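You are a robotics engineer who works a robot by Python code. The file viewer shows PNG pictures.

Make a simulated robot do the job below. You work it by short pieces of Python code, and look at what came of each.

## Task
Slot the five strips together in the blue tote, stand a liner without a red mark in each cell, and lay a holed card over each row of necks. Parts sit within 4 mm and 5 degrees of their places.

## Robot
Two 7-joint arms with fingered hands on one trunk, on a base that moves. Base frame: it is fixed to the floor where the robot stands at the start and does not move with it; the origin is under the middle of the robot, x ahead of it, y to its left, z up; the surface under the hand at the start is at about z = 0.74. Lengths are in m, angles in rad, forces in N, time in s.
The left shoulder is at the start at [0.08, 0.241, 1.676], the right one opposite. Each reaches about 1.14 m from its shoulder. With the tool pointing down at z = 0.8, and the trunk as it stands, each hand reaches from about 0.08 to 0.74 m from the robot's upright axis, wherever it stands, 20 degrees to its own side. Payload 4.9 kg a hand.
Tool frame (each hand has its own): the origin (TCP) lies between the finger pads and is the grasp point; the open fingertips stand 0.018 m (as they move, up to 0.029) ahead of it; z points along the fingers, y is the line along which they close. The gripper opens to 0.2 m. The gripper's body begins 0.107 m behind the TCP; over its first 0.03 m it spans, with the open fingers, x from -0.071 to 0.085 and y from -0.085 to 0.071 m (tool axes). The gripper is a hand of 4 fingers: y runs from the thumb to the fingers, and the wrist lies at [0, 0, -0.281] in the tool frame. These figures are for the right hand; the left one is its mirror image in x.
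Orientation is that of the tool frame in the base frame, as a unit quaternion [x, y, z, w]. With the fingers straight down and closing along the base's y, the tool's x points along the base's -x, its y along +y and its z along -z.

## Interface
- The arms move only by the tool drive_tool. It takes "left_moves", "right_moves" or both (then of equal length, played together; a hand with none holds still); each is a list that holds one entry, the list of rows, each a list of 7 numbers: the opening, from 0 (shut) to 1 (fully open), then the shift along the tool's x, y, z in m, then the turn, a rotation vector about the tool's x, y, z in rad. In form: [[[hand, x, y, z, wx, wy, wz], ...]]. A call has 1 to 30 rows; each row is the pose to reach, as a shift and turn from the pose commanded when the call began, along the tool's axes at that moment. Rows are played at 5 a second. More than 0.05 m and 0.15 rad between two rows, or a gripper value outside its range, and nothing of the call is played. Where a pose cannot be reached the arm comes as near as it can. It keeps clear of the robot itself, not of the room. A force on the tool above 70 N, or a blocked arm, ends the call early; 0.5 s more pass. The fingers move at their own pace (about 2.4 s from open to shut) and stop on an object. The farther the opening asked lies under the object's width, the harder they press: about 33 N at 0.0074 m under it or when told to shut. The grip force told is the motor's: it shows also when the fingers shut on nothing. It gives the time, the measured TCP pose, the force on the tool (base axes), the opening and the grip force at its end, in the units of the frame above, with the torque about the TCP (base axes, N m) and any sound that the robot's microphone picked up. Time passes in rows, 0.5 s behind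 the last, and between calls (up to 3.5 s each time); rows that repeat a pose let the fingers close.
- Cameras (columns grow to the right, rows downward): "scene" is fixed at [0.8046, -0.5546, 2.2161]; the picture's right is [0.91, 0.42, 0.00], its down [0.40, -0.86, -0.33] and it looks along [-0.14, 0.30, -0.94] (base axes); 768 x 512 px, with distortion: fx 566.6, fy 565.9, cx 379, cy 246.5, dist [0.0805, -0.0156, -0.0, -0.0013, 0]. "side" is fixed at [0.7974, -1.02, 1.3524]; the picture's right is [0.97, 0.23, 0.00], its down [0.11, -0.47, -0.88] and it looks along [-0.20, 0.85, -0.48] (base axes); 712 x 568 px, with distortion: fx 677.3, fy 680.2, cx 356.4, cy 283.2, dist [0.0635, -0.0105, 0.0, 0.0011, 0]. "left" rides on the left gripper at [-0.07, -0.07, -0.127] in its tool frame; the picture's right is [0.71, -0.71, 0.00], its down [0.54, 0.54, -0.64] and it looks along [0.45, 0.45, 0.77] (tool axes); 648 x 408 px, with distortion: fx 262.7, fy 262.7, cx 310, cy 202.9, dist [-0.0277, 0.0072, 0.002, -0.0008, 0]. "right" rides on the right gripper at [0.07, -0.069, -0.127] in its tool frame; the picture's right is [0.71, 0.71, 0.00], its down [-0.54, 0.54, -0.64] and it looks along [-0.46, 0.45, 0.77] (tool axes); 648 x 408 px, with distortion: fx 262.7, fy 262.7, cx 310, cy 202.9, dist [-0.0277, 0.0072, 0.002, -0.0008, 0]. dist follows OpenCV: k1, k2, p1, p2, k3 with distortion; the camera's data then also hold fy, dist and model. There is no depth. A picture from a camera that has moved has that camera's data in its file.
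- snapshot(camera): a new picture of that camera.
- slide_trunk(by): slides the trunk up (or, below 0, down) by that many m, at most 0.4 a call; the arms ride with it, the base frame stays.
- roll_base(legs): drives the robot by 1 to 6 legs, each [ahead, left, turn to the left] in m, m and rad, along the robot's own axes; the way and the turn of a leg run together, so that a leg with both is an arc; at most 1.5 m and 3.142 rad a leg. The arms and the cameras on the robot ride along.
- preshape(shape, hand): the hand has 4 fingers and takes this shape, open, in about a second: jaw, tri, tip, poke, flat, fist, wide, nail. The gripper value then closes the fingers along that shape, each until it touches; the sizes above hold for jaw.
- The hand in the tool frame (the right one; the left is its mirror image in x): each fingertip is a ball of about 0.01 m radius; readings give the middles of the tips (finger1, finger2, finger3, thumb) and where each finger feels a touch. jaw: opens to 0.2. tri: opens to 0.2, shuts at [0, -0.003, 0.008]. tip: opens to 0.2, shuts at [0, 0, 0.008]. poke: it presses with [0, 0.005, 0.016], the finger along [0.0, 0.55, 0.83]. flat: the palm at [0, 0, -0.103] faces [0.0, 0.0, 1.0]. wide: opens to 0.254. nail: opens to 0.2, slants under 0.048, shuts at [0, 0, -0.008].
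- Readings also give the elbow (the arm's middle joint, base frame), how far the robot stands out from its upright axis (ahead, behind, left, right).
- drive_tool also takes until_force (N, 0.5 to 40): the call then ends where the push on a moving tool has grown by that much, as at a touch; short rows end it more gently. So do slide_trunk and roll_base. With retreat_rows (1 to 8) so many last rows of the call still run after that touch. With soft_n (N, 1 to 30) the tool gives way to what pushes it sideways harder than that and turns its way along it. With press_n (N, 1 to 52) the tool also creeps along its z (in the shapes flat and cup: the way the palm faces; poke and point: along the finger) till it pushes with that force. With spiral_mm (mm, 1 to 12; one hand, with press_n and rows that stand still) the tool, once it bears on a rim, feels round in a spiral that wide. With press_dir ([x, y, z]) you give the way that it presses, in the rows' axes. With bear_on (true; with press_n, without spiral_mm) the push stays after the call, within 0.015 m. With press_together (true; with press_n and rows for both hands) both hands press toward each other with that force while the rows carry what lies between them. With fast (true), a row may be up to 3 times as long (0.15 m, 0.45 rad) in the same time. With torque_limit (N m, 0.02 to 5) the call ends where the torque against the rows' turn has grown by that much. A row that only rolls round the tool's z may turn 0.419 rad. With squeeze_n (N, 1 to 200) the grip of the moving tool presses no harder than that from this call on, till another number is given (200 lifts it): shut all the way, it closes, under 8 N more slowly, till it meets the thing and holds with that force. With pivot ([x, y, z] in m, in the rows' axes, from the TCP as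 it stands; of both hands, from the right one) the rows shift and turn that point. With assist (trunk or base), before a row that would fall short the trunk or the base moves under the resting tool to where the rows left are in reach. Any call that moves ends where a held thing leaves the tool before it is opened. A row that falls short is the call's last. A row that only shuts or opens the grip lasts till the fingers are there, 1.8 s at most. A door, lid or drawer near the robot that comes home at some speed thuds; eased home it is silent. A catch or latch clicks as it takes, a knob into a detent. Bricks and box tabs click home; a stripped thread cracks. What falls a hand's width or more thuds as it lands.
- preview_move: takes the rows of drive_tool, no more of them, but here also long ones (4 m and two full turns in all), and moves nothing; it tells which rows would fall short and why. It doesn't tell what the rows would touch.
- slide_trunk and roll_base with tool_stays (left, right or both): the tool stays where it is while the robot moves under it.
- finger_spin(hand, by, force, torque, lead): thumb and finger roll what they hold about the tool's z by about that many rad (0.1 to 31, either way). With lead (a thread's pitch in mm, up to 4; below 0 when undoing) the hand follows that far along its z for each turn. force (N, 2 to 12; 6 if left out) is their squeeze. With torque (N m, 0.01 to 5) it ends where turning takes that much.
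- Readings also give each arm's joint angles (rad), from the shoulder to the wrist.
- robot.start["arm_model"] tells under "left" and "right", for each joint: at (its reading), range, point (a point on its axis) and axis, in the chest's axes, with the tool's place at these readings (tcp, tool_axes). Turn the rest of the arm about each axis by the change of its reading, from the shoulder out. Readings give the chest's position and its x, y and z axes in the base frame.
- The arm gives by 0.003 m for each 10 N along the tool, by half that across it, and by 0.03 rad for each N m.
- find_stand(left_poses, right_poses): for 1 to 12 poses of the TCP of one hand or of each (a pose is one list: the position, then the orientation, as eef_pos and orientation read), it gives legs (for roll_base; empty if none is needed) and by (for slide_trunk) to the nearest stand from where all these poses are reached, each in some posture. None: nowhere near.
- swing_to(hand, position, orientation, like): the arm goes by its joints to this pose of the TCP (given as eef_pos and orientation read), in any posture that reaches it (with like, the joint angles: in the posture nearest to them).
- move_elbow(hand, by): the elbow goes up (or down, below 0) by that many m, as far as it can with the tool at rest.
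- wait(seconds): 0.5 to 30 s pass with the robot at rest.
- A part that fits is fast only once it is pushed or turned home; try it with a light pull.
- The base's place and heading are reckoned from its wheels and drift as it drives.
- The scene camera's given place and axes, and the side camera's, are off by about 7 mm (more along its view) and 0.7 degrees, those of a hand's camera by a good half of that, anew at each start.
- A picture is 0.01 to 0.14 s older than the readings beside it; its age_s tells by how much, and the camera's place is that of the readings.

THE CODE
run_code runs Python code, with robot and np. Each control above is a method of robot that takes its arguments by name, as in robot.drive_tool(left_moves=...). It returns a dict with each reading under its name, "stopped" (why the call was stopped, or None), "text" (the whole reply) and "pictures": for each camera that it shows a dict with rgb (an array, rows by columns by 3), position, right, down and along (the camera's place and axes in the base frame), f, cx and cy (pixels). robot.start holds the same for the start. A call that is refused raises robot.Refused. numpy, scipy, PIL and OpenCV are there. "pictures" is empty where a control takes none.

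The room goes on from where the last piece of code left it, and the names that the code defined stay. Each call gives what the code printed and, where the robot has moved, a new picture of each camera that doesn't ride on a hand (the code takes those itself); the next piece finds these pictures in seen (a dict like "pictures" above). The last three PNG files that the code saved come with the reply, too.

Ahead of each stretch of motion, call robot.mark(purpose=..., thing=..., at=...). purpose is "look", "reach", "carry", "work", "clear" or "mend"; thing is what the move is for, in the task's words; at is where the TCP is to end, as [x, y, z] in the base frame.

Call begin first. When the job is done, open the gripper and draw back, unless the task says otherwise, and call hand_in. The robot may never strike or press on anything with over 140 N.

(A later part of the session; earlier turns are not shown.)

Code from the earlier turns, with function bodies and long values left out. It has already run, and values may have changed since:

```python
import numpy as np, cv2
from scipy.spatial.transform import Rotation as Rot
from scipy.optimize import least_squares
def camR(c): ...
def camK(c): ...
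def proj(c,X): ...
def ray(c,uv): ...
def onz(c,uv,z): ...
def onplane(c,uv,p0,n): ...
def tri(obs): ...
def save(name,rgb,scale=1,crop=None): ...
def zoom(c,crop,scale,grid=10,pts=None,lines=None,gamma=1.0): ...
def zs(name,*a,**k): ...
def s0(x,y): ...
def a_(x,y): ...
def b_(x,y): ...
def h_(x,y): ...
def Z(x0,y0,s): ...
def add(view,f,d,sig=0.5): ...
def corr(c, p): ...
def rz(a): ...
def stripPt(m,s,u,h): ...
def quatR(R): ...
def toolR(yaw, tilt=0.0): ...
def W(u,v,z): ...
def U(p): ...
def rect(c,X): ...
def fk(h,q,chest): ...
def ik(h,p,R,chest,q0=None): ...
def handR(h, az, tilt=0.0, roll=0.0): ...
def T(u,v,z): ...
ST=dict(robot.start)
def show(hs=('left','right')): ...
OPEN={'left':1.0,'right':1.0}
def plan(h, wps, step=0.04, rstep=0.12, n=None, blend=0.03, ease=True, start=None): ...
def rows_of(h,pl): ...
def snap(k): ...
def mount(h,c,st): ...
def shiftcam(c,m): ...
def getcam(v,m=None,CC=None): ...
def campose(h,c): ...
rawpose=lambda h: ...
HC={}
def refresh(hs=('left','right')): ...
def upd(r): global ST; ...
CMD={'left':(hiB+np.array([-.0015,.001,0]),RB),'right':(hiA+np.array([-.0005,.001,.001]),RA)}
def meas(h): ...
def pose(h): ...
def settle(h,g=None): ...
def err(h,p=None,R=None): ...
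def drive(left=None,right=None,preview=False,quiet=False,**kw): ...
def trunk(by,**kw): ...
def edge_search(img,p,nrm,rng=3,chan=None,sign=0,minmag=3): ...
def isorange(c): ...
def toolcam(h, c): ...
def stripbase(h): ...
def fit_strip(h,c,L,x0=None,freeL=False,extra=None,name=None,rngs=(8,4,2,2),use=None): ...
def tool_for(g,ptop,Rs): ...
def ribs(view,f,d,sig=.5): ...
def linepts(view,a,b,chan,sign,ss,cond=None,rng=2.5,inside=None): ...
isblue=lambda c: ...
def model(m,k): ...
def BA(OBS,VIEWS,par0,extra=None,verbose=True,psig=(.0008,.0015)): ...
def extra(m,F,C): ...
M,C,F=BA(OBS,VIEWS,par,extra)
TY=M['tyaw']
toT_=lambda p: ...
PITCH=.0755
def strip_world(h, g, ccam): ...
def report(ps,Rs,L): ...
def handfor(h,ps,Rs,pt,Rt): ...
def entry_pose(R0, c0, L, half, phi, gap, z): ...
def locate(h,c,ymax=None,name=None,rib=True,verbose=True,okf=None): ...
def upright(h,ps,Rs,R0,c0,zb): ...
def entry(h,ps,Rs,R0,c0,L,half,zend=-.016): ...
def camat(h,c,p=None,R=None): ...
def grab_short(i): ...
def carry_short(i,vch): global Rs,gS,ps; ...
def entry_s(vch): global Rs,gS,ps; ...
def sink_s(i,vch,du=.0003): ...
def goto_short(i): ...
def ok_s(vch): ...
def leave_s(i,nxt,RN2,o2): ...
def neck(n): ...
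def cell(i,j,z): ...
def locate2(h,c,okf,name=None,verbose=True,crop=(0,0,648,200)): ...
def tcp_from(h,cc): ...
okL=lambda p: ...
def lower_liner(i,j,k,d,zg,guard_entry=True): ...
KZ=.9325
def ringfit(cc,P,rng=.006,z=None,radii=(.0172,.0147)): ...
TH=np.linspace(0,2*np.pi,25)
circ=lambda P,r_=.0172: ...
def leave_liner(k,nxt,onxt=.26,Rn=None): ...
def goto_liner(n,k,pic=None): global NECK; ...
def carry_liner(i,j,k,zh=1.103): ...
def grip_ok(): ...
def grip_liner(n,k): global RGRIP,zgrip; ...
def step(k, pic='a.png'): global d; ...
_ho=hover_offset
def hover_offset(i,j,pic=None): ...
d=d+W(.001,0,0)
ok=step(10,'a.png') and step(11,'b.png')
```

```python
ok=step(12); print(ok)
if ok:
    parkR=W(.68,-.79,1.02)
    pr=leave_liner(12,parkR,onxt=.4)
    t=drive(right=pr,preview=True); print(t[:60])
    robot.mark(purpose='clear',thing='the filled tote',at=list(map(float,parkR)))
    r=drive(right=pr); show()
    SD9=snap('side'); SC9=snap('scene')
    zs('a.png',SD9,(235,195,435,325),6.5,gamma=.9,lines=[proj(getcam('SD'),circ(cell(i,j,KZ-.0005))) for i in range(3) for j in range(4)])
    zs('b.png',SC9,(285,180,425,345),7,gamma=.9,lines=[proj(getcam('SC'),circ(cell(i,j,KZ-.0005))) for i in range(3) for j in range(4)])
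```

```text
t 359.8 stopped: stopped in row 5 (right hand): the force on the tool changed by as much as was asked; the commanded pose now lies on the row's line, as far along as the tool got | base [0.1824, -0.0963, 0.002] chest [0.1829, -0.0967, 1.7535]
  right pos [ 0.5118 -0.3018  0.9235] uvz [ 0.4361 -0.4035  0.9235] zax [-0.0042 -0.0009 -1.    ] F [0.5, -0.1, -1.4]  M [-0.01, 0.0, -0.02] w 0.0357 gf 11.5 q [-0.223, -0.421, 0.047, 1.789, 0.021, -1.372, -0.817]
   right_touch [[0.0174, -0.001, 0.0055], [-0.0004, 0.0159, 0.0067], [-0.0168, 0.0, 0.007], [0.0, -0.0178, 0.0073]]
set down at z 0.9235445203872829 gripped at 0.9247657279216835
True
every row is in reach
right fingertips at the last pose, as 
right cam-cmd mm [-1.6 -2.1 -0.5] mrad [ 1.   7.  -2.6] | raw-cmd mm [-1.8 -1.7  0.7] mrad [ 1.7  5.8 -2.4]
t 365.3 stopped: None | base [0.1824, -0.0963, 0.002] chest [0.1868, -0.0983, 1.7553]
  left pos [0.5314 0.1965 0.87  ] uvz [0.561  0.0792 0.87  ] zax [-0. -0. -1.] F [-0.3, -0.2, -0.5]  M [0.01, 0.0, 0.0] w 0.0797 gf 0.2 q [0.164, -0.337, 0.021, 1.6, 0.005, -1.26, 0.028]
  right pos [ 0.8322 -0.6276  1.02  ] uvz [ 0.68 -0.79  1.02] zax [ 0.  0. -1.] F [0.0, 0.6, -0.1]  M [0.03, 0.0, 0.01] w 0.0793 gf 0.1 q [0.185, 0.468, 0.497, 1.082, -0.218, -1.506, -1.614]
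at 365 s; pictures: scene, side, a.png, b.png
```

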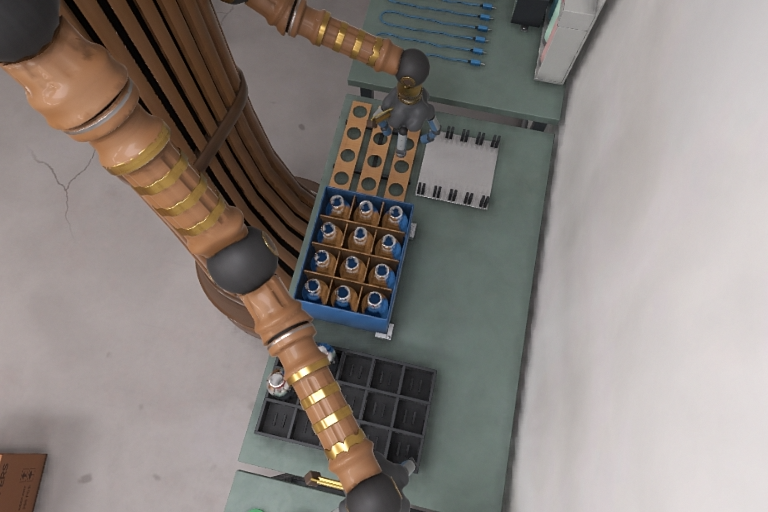

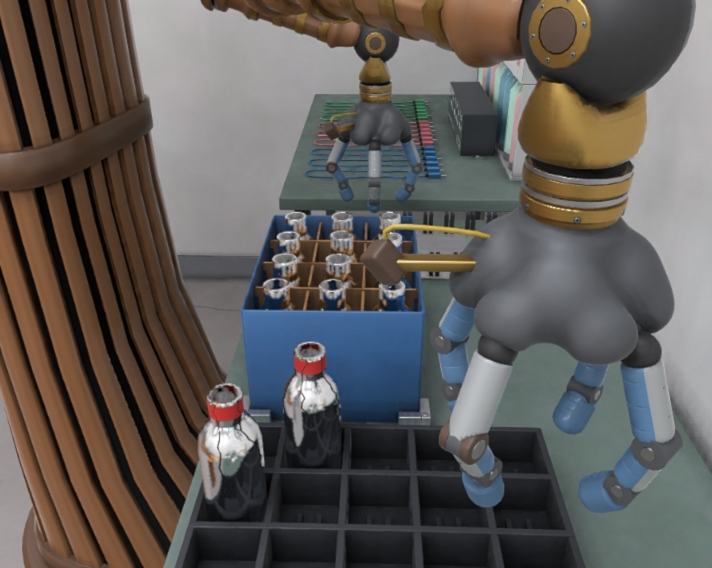

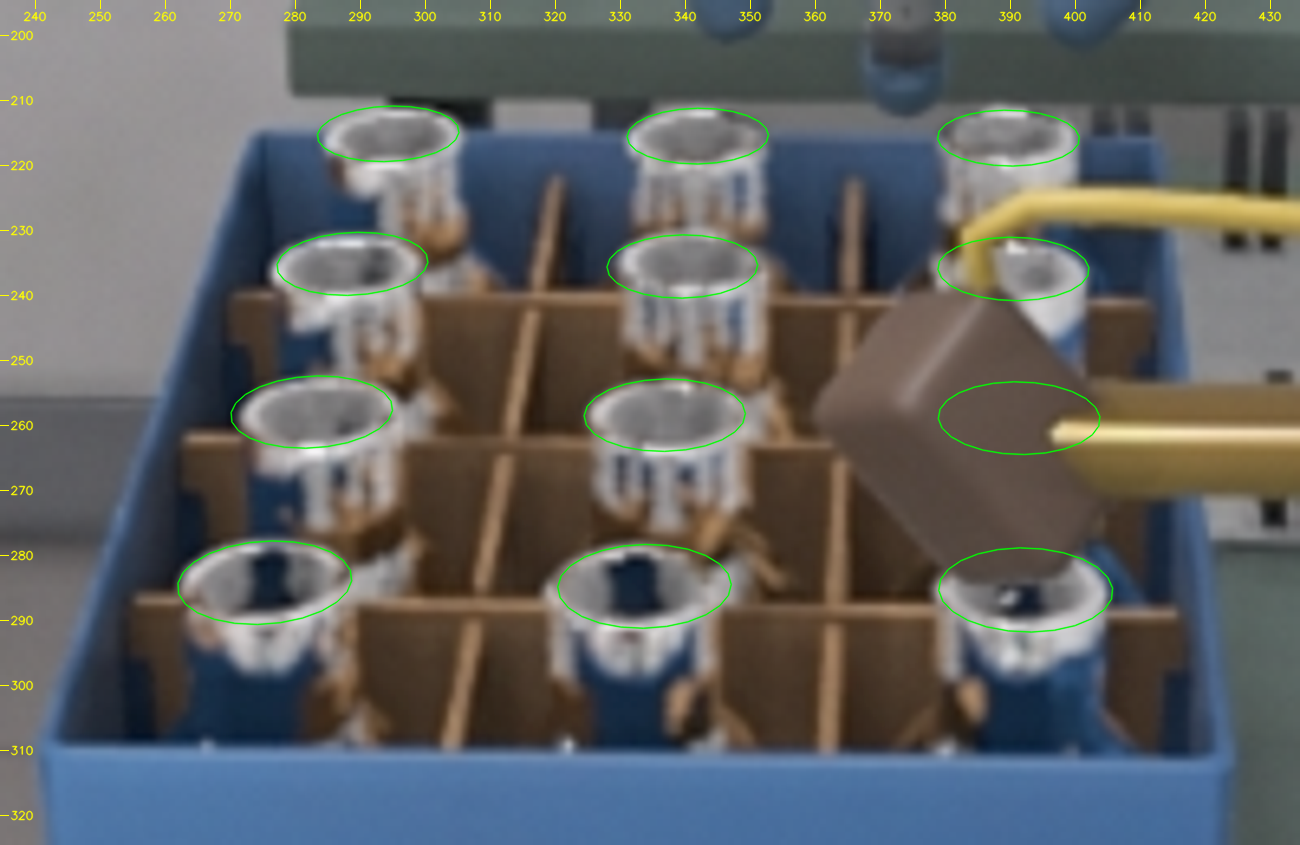

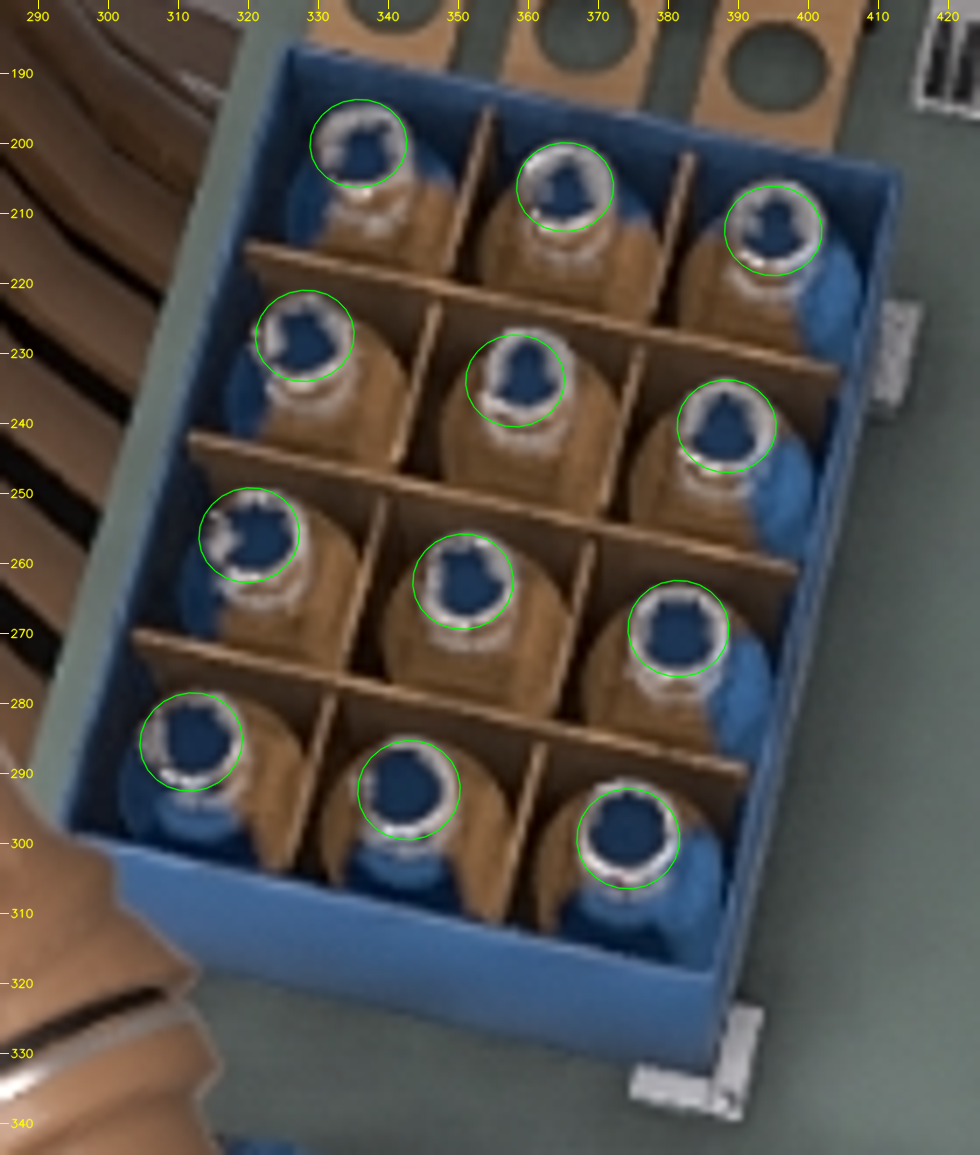

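```python
CARD=dict(w=.029,l=.147,r=.0235,t=.002)
def fit_card(c,p0,R0,free=False,okf=None,name=None,rngs=(6,3,2,1.5),prior=(.01,.05),outer_any=False,crop=(0,0,648,300),holes=True):
    # c: camera in any frame; p0,R0: first guess of the card's top face (x across, y along, z up)
    img=c['rgb'].astype(float); x=np.r_[np.zeros(6),CARD['w'],CARD['l'],CARD['r']]
    def toW(x,P): return p0+(x[:3]+np.atleast_2d(P)@Rot.from_rotvec(x[3:6]).as_matrix().T)@R0.T
    def samples(x):
        w,l,r_=x[6:9]; S=[]
        for sd in(-1,1):
            for s in np.linspace(-.97,.97,50): S.append(([sd*w,s*l,0],[sd,0,0]))
            for s in np.linspace(-.8,.8,8): S.append(([s*w,sd*l,0],[0,sd,0]))
        if holes:
          for j in range(4):
            for t in np.linspace(0,2*np.pi,24,endpoint=False): S.append(([r_*np.cos(t),(j-1.5)*PITCH+r_*np.sin(t),0],[-np.cos(t),-np.sin(t),0]))
        P=np.array([s[0] for s in S],float); N=np.array([s[1] for s in S],float)
        cam=(c['position']-p0)@R0
        P[((cam-P)*N).sum(1)>0,2]-=CARD['t']
        return P,N
    for rng in rngs:
        P,N=samples(x); E=[]; Wp=toW(x,P); a=proj(c,Wp); b=proj(c,toW(x,P+.001*np.cross([0,0,1],N))); o=proj(c,toW(x,P+.001*N))
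        for k in range(len(P)):
            if (Wp[k]-c['position'])@c['along']<.04 or not(8<a[k,0]<640 and 8<a[k,1]<400): continue
            if okf and not okf(a[k]): continue
            dd=(b[k]-a[k])/np.linalg.norm(b[k]-a[k]); nr=np.array([-dd[1],dd[0]]); nr*=np.sign(nr@(o[k]-a[k]))
            e=edge_search(img,a[k],nr,rng,chan=[1,0,-1] if not outer_any else [1,.3,-.6],sign=-1,minmag=6)
            if e is None or not isorange(e[2]) or (isorange(e[3]) and not outer_any): continue
            e2=edge_search(img,a[k]+nr*e[0],nr,1.0)
            E.append((k,a[k]+nr*(e[0]+(e2[0] if e2 else 0)),nr))
        K=np.array([e[0] for e in E]); Q=np.array([e[1] for e in E]); NR=np.array([e[2] for e in E])
        def res(x):
            P,_=samples(x)
            return np.r_[((proj(c,toW(x,P[K]))-Q)*NR).sum(1)/.5,x[:3]/prior[0],x[3:6]/prior[1],(x[6:9]-[CARD['w'],CARD['l'],CARD['r']])/(.003 if free else .00003)]
        r=least_squares(res,x,loss='cauchy',f_scale=1.5,x_scale=[.001]*3+[.01]*3+[.001]*3); x=r.x
    print('card d mm',np.round(x[:3]*1e3,1),'rot',np.round(x[3:6]*1e3,1),'dims',np.round(x[6:]*1e3,1),'n',len(E),'med',round(np.median(np.abs(r.fun))*.5,2))
    if name: zs(name,c,crop,2.2,grid=20,gamma=.85,pts=Q,lines=[proj(c,toW(x,[[-x[6],-x[7],0],[x[6],-x[7],0]])),proj(c,toW(x,[[-x[6],x[7],0],[x[6],x[7],0]]))]+[proj(c,toW(x,np.c_[np.full(20,s*x[6]),np.linspace(-x[7],x[7],20),np.zeros(20)])) for s in(-1,1)])
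    return toW(x,[0,0,0])[0],R0@Rot.from_rotvec(x[3:6]).as_matrix(),x
cl7=camat('left',HC['left']); CP={}
for k in(2,1,0):
    p0=np.array([M['c%dx'%k],M['c%dy'%k],M['cz']])
    CP[k]=fit_card(cl7,p0,rz(TY),free=True,name='a.png' if k==2 else None,prior=(.01,.003)); print(k,U(CP[k][0]))
print(U(meas('left')[0]),U(CMD['left'][0]))
zs('b.png',HC['left'],(190,0,420,130),6,grid=10)
```

```text
card d mm [-0.  -0.6  2.7] rot [1.3 0.1 0.4] dims [ 28.9 145.9  21.5] n 174 med 0.09
2 [0.5609 0.0787 0.7593]
card d mm [-0.  -0.4  2.9] rot [0.1 0.2 0.3] dims [ 28.9 147.   21.5] n 72 med 0.08
1 [0.4808 0.0787 0.7595]
card d mm [ 0.2 -0.1  2. ] rot [-0.7  0.7  1.4] dims [ 28.7 146.6  21.4] n 68 med 0.13
0 [0.4004 0.0788 0.7586]
[0.5608 0.0818 0.8721] [0.561  0.0792 0.87  ]
at 365 s; pictures: a.png, b.png
```

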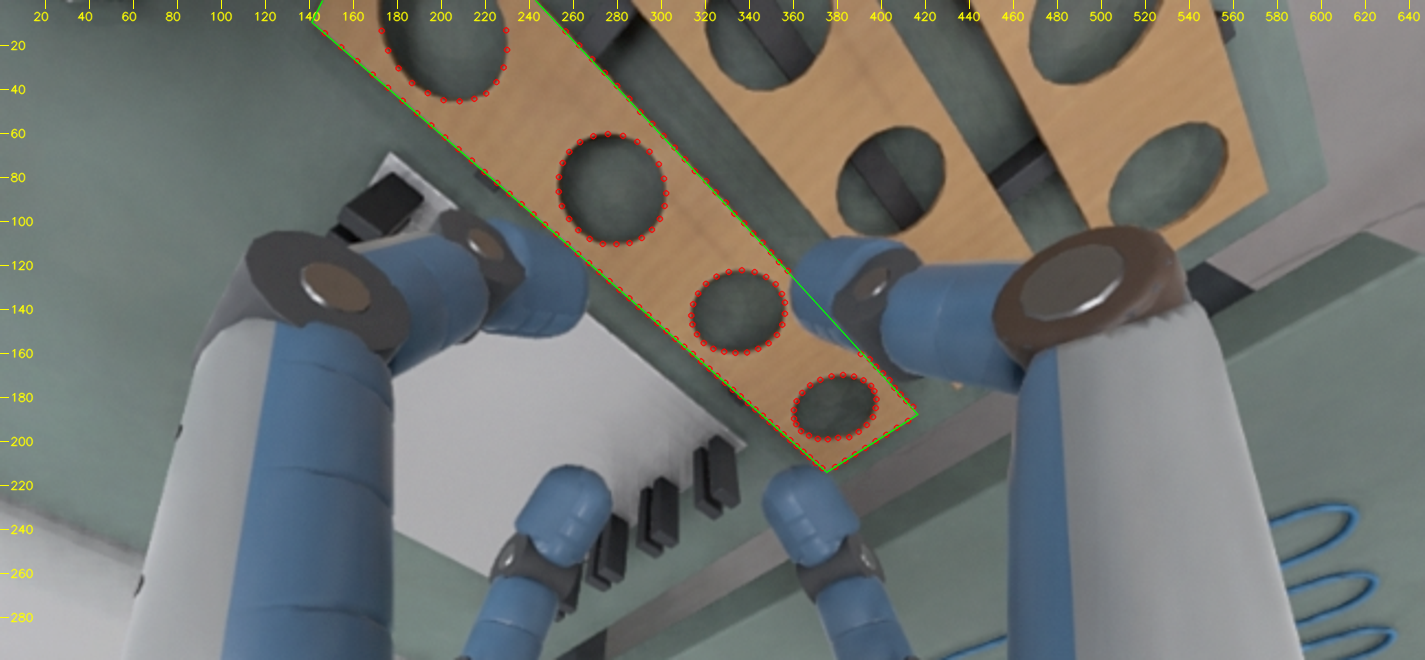

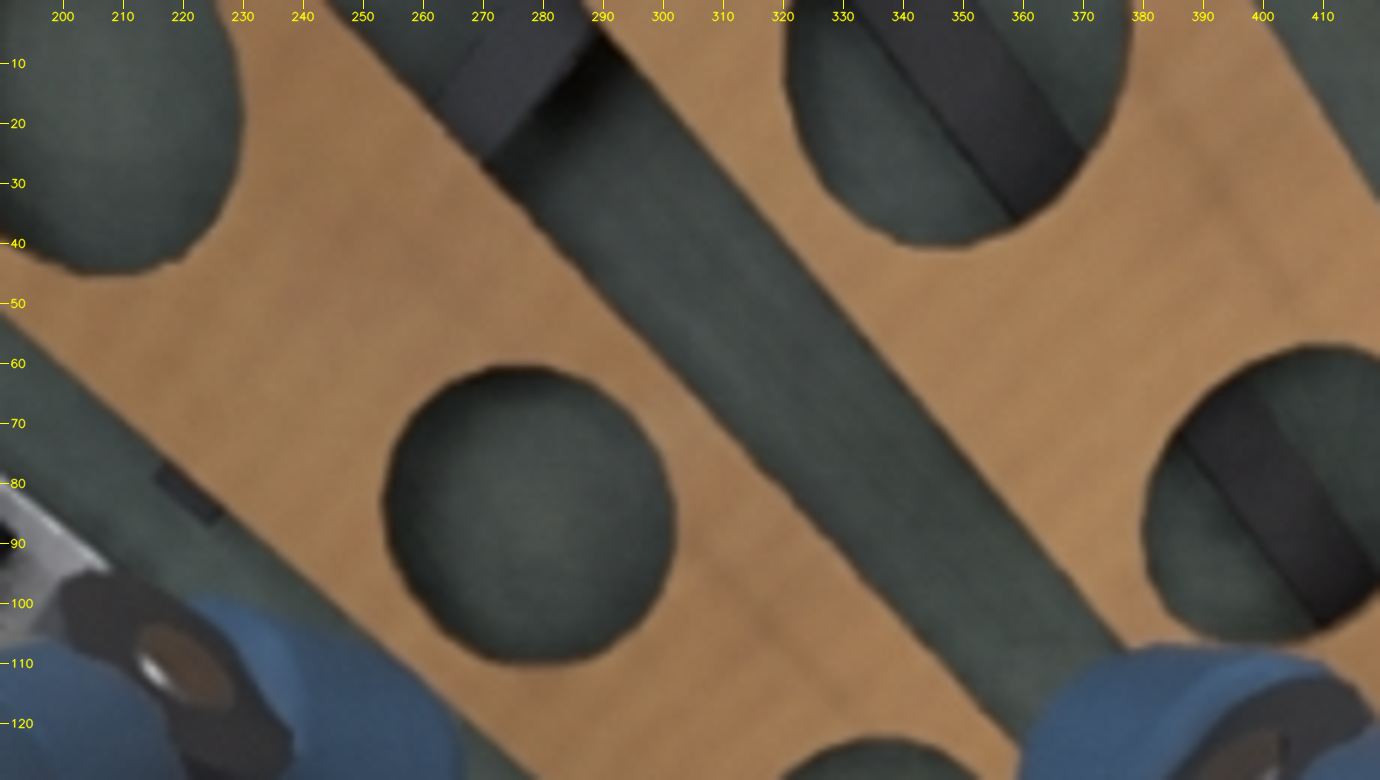

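```python
CARD.update(w=.0289,l=.1463,r=.0215)
robot.mark(purpose='reach',thing='first card',at=[float(v) for v in W(.5609,.0787,.767)])
r=upd(robot.preshape(shape='tip',hand='left')); OPEN['left']=1.0
show('left'); print(ST['left_fingertips'],ST['left_shape']); err('left')
zs('a.png',HC['left'],(0,0,648,408),2,grid=20,gamma=.85)
```

```text
t 366.2 stopped: None | base [0.1824, -0.0963, 0.002] chest [0.1865, -0.0981, 1.7553]
  left pos [0.5314 0.1965 0.87  ] uvz [0.561  0.0792 0.87  ] zax [-0. -0. -1.] F [-0.9, -0.6, -0.7]  M [0.01, 0.01, 0.05] w 0.1922 gf 0.0 q [0.164, -0.337, 0.021, 1.6, 0.005, -1.26, 0.028]
[[-0.1424, -0.0001, -0.01], [-0.0008, 0.1095, 0.0084], [0.1412, 0.0006, -0.01], [0.0006, -0.1092, 0.0095]] tip
left cam-cmd mm [-0.5  1.6  2.2] mrad [ 4.2 -0.6  2.4] | raw-cmd mm [-0.9  3.5  2.1] mrad [ 4.4 -1.   1.5]
at 366 s; pictures: scene, side, a.png
```

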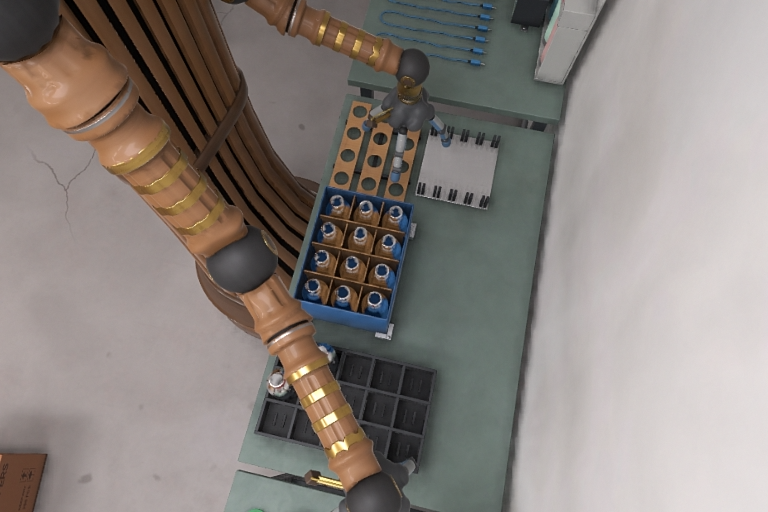

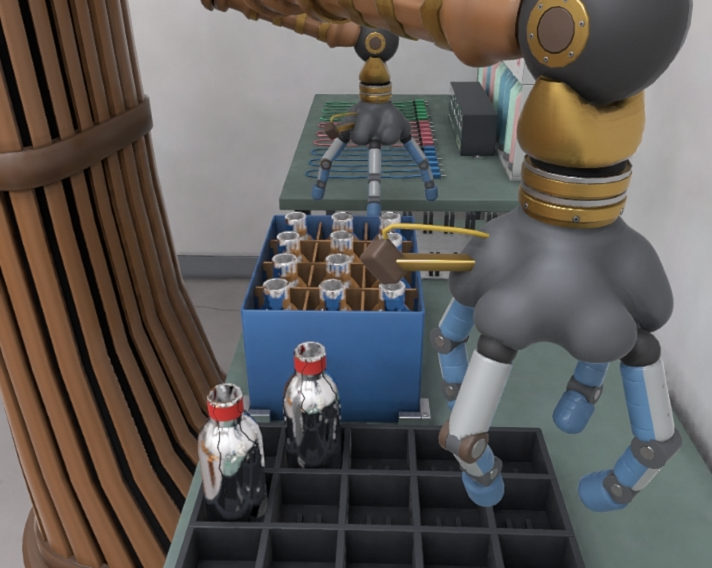

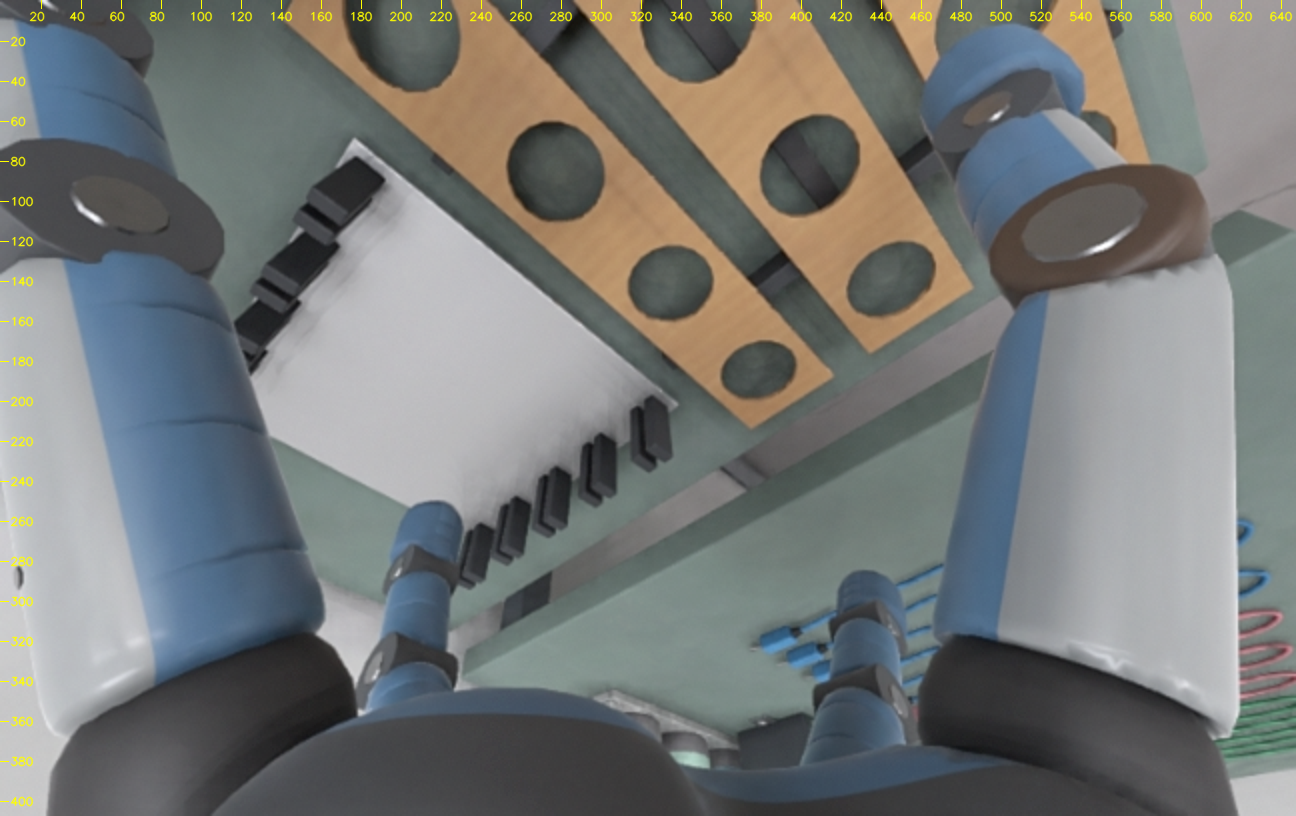

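```python
settle('left',.8)
LC=handR('left',TY+np.radians(225)); CO=.29; CZ=.7592
def over_card(k,pl,pic='a.png'):
    global CD
    r=drive(left=pl); show('left'); print(ST['left_fingertips'])
    cc=camat('left',HC['left']); p,R,x=fit_card(cc,W(CU[k],.0787,CZ),rz(TY),name=pic,prior=(.005,.002))
    pm,Rm=meas('left'); ft=np.array(ST['left_fingertips']); mid=pm+Rm@((ft[1]+ft[3])/2)
    CD=p-mid; print('card',U(p),'card - pinch middle mm',np.round(U(CD)*1e3,1),'yaw',round(x[5]*1e3,1))
CU=[.4004,.4808,.5609]
pre=W(CU[2],.0787,.797)
pl=plan('left',[(pre,LC,1)],n=10); pl=[(a,b,max(CO,1-.09*(i+1))) for i,(a,b,_) in enumerate(pl)]
over_card(2,pl)
```

```text
left cam-cmd mm [ 1.1  0.4 -0.4] mrad [ 4.3 -0.4  2.6] | raw-cmd mm [ 0.6  0.5 -0.6] mrad [ 4.4 -1.   1.5]
t 368.8 stopped: None | base [0.1824, -0.0963, 0.002] chest [0.187, -0.0981, 1.7553]
  left pos [0.5314 0.196  0.797 ] uvz [0.5609 0.0787 0.797 ] zax [ 0.  0. -1.] F [0.4, 0.3, 0.4]  M [0.01, 0.0, 0.0] w 0.0651 gf 0.2 q [0.159, -0.251, 0.019, 1.328, 0.002, -1.073, 0.033]
[[-0.1423, -0.0004, -0.0086], [-0.0005, 0.0391, 0.0088], [0.1461, 0.0, -0.0138], [-0.0005, -0.045, 0.0082]]
card d mm [ 1.  -0.4 -0.6] rot [3.7 0.2 1.3] dims [ 28.9 146.3  21.5] n 186 med 0.14
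card [0.5619 0.0783 0.7586] card - pinch middle mm [  3.   -0.2 -29.4] yaw 1.3
at 369 s; pictures: scene, side, a.png
```

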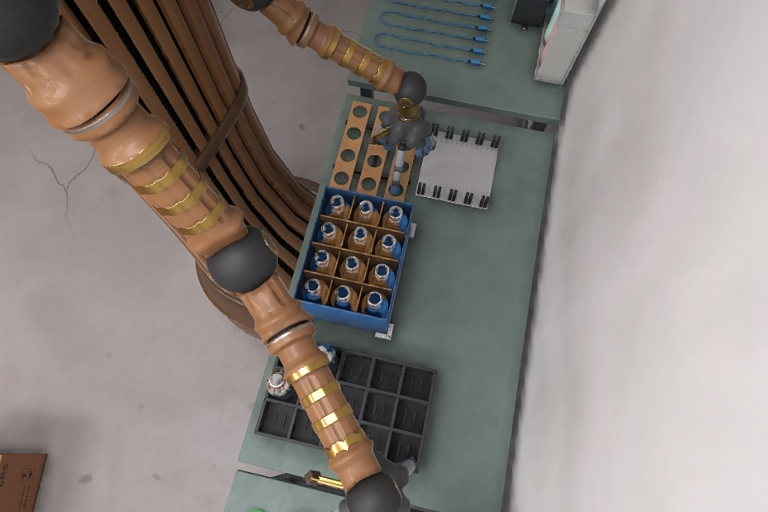

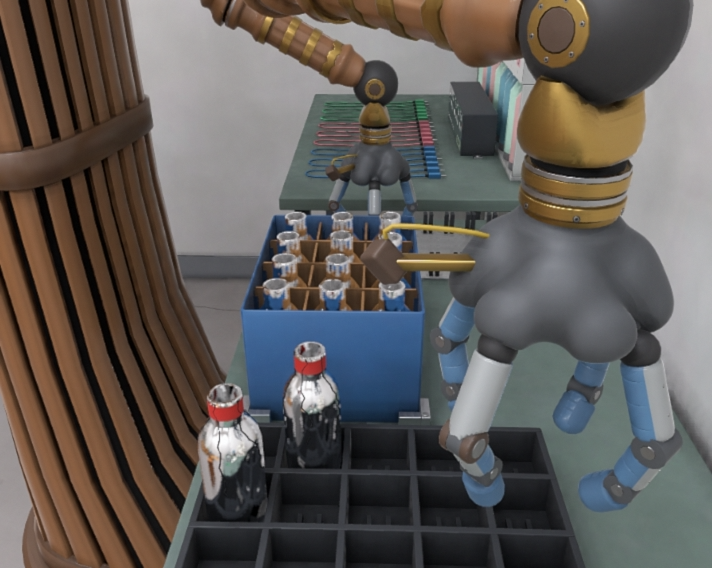

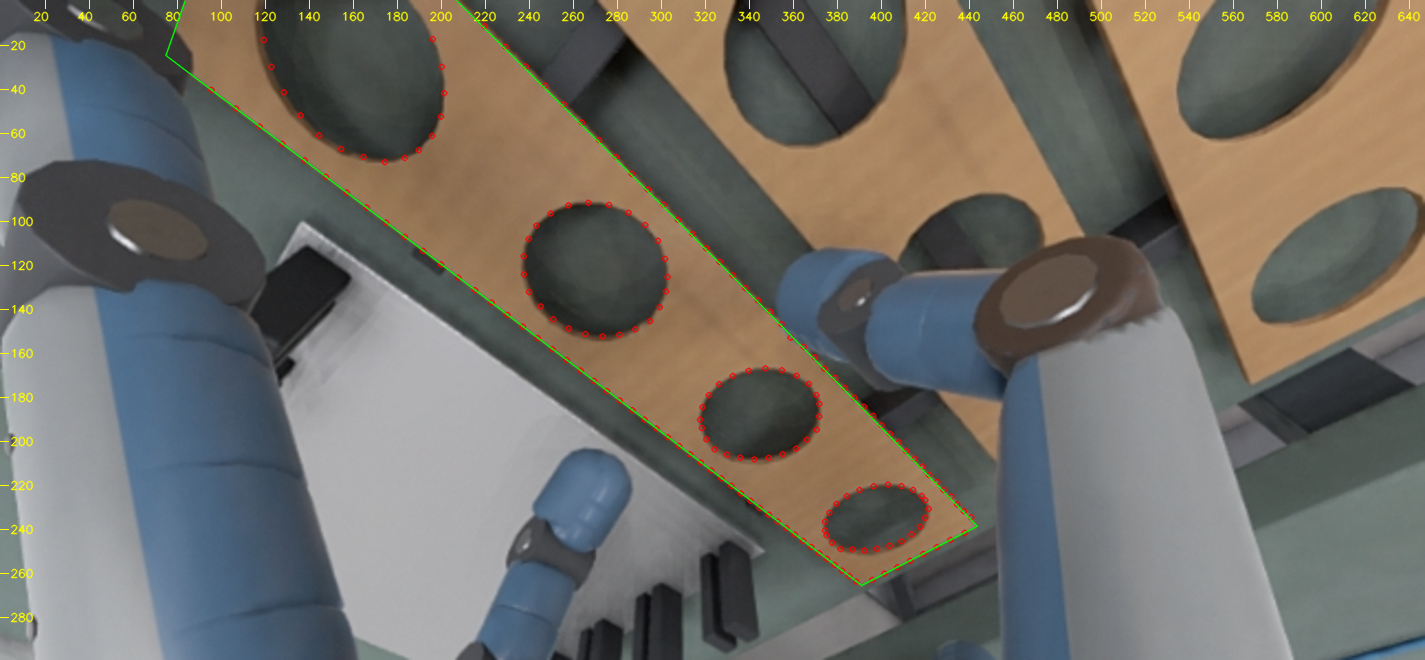

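```python
r=upd(robot.wait(seconds=.5)); show('left'); print(ST['left_fingertips'])
cc=camat('left',HC['left']); p,R,x=fit_card(cc,W(CU[2],.0787,CZ),rz(TY),prior=(.005,.002))
pm,Rm=meas('left'); print('card - tcp',U(p-pm)*1e3)
ft=np.array(ST['left_fingertips']); tcm=toolcam('left',HC['left'])
def ballcirc(c,P,r_):
    v=P-c['position']; a=np.cross(v,[1,0,0]); a/=np.linalg.norm(a); b=np.cross(v,a); b/=np.linalg.norm(b)
    return proj(c,P+r_*(np.cos(TH)[:,None]*a+np.sin(TH)[:,None]*b))
zs('a.png',HC['left'],(210,90,450,290),5,grid=20,lines=[ballcirc(tcm,ft[1],.01),ballcirc(tcm,ft[3],.01)])
```

```text
t 369.4 stopped: None | base [0.1824, -0.0963, 0.002] chest [0.1869, -0.0981, 1.7553]
  left pos [0.5314 0.196  0.797 ] uvz [0.5609 0.0787 0.797 ] zax [ 0.  0. -1.] F [0.0, 0.4, -1.1] [0.0, -0.03, 0.37] M [0.0, 0.04, -0.01] w 0.0571 gf 0.1 q [0.159, -0.251, 0.019, 1.33, 0.002, -1.073, 0.033]
[[-0.1454, -0.0002, -0.012], [-0.0001, 0.0347, 0.0073], [0.146, 0.0003, -0.0125], [0.0005, -0.038, 0.0079]]
card d mm [ 1.1 -0.4 -0.5] rot [3.5 0.5 1.2] dims [ 28.9 146.3  21.4] n 176 med 0.14
card - tcp [  0.1348  -0.6468 -37.8896]
at 369 s; pictures: scene, side, a.png
```

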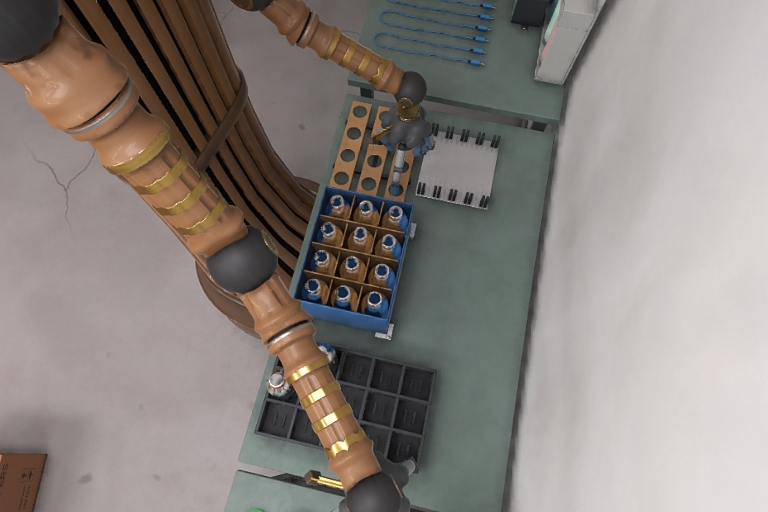

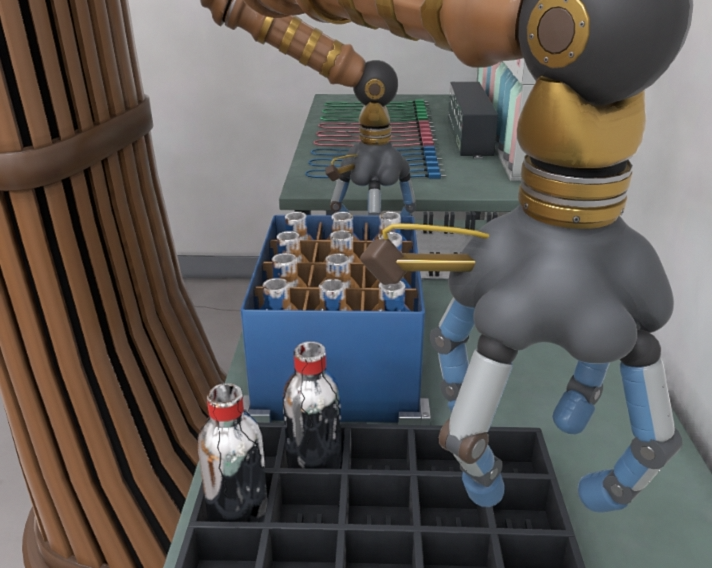

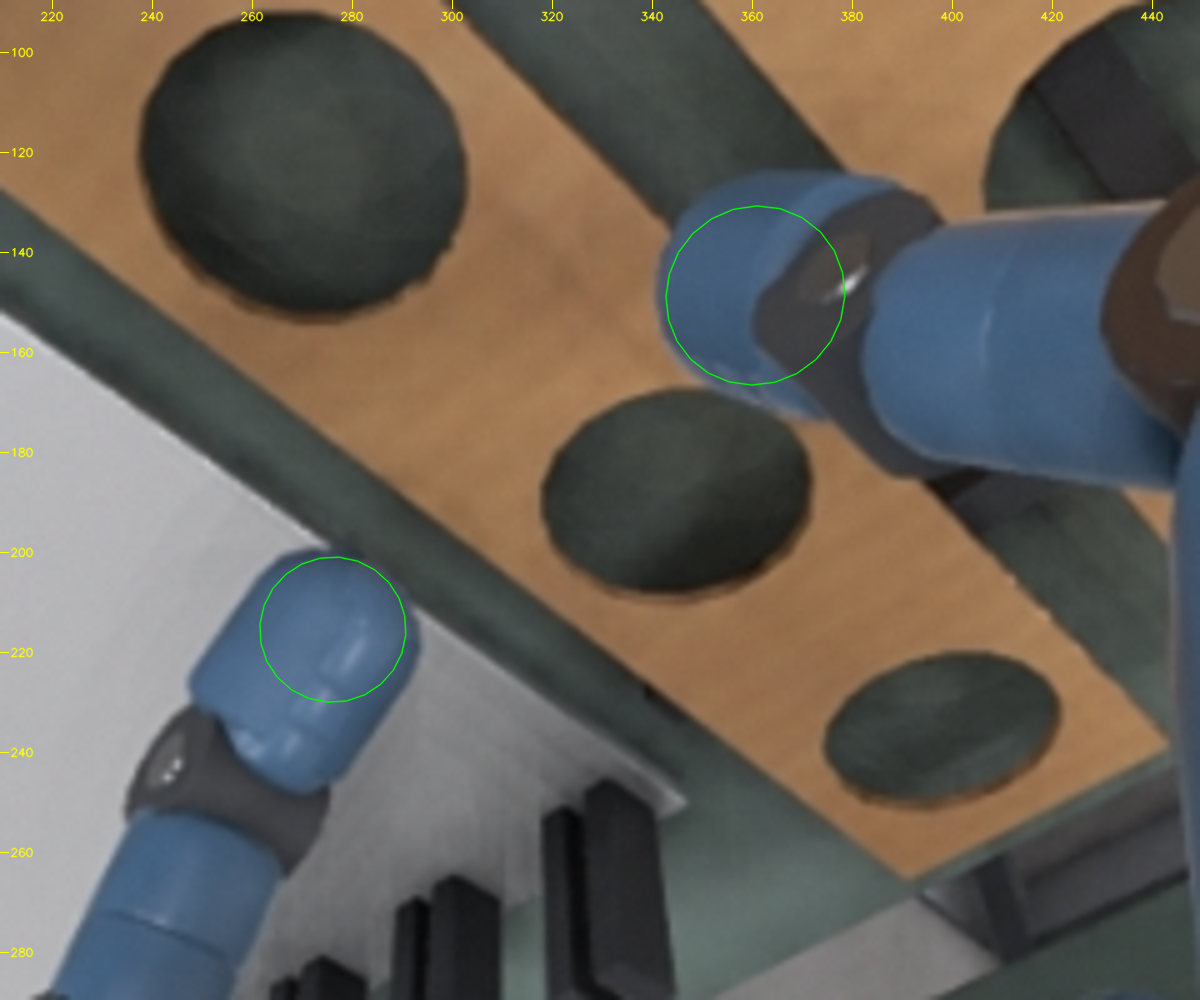

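```python
def down_card(k,o,du):
    global G
    cc=camat('left',HC['left']); p,R,x=fit_card(cc,W(CU[k],.0787,CZ),rz(TY),prior=(.005,.002))
    pm,Rm=meas('left'); c,Rc=CMD['left']
    G=c+(p-pm)+[0,0,.0065]+W(du,0,0)
    pl=[(np.r_[G[:2],G[2]+z],Rc,o) for z in(.026,.019,.012,.006,.002,0)]
    r=drive(left=pl,until_force=3); show('left'); print(ST['left_fingertips'],'aim z',G[2])
    return not r['stopped']
down_card(2,.315,.002)
zs('a.png',HC['left'],(100,0,560,320),3,grid=20)
```

```text
card d mm [ 1.1 -0.4 -0.5] rot [3.5 0.5 1.2] dims [ 28.9 146.3  21.4] n 176 med 0.14
left cam-cmd mm [0.2 0.5 1. ] mrad [ 3.6 -1.8  0.7] | raw-cmd mm [-0.8  2.1 -0.3] mrad [2.8 0.3 4.3]
t 371.1 stopped: None | base [0.1824, -0.0963, 0.002] chest [0.1869, -0.0981, 1.7553]
  left pos [0.5336 0.1958 0.7656] uvz [0.563  0.0781 0.7656] zax [ 0.  0. -1.] F [0.6, 0.3, -0.6]  M [-0.01, 0.01, 0.01] w 0.0618 gf 0.0 q [0.159, -0.201, 0.019, 1.196, 0.002, -0.99, 0.033]
[[-0.1461, 0.0006, -0.0134], [-0.0001, 0.041, 0.0088], [0.1459, -0.0003, -0.0131], [0.0001, -0.0414, 0.0075]] aim z 0.7656103761816996
at 371 s; pictures: scene, side, a.png
```

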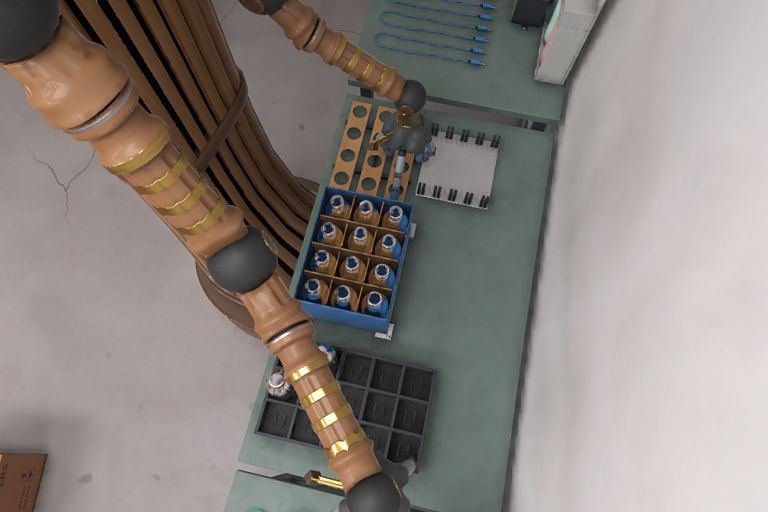

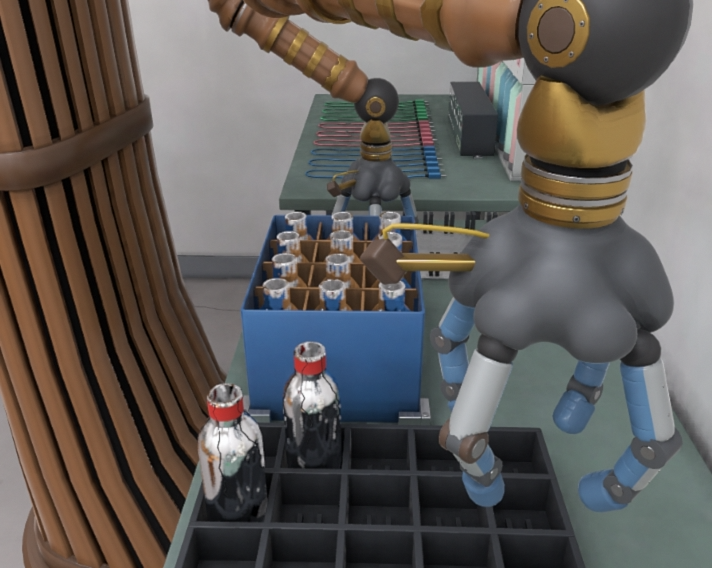

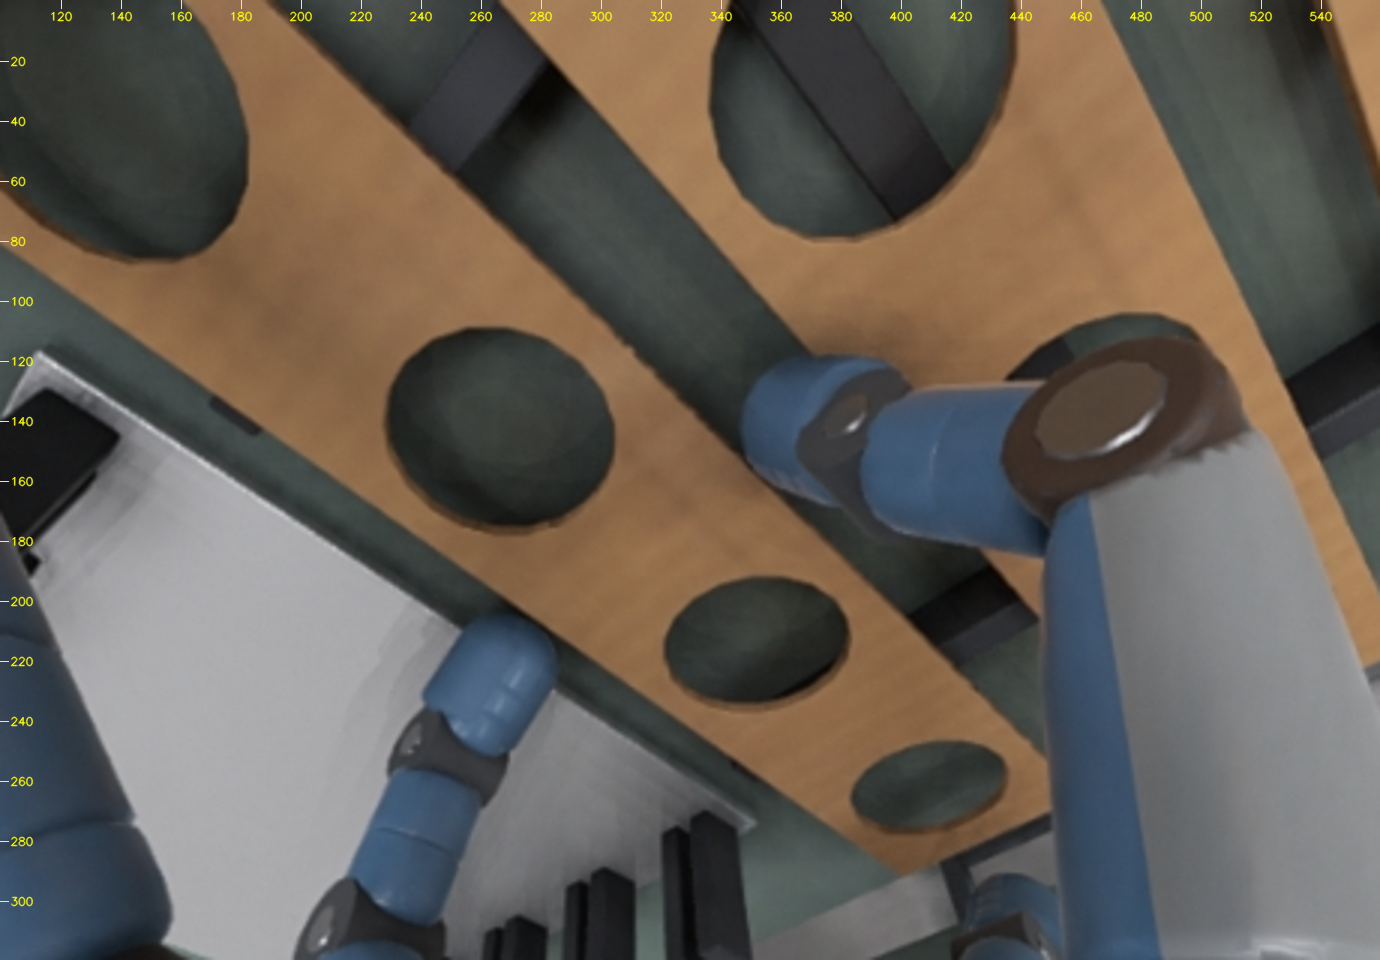

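```python
CB=np.array([[0,1,0],[1,0,0],[0,0,-1.]]).T   # card axes (across, along, up) in the tool frame
def inhand(guess=None,name=None,**k):
    tcm=toolcam('left',HC['left'])
    p0,R0=guess if guess else (np.array([0,0,.0065]),CB)
    p,R,x=fit_card(tcm,p0,R0,name=name,crop=(0,0,648,340),**k)
    print('  in hand: centre (along,across,z) mm',np.round(p*1e3,1),'rot (pitch,roll,yaw) mrad',np.round(Rot.from_matrix(CB.T@R).as_rotvec()*1e3,1))
    return p,R
gC=inhand()
def pinch():
    global gC
    c,Rc=CMD['left']; c2=c+W(gC[0][1]*.7,0,0)
    r=drive(left=[(c2,Rc,o) for o in(.28,.25,0,0,0)],squeeze_n=8,quiet=True); show('left'); print(ST['left_fingertips'])
    gC=inhand(name='a.png')
pinch()
```

```text
card d mm [-1.6 -0.6 -1.1] rot [ 1.3 -3.9 -0.8] dims [ 28.9 146.3  21.3] n 183 med 0.21
  in hand: centre (along,across,z) mm [-0.6 -1.6  7.6] rot (pitch,roll,yaw) mrad [ 1.3 -3.9 -0.8]
t 372.6 stopped: None | base [0.1824, -0.0963, 0.002] chest [0.1868, -0.0982, 1.7553]
  left pos [0.5325 0.1956 0.7656] uvz [0.5619 0.0781 0.7656] zax [ 0.  0. -1.] F [-0.1, 1.2, 0.1] [0.07, 0.31, 0.77] M [-0.1, 0.0, 0.02] w 0.0575 gf 7.9 q [0.159, -0.202, 0.021, 1.196, 0.003, -0.99, 0.031]
   left_touch [[-0.1347, 0.0005, 0.0068], [0.0003, 0.0289, 0.0068], [0.1342, -0.0005, 0.0072], [-0.0004, -0.0287, 0.0069]]
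[[-0.1283, -0.0001, 0.0009], [0.0001, 0.036, 0.0074], [0.1301, 0.0004, -0.0001], [0.0003, -0.0374, 0.0073]]
card d mm [-0.3 -0.5 -0.2] rot [1.8 1.  3.6] dims [ 28.9 146.3  21.4] n 162 med 0.17
  in hand: centre (along,across,z) mm [-0.5 -0.3  6.7] rot (pitch,roll,yaw) mrad [1.8 1.  3.6]
at 373 s; pictures: scene, side, a.png
```

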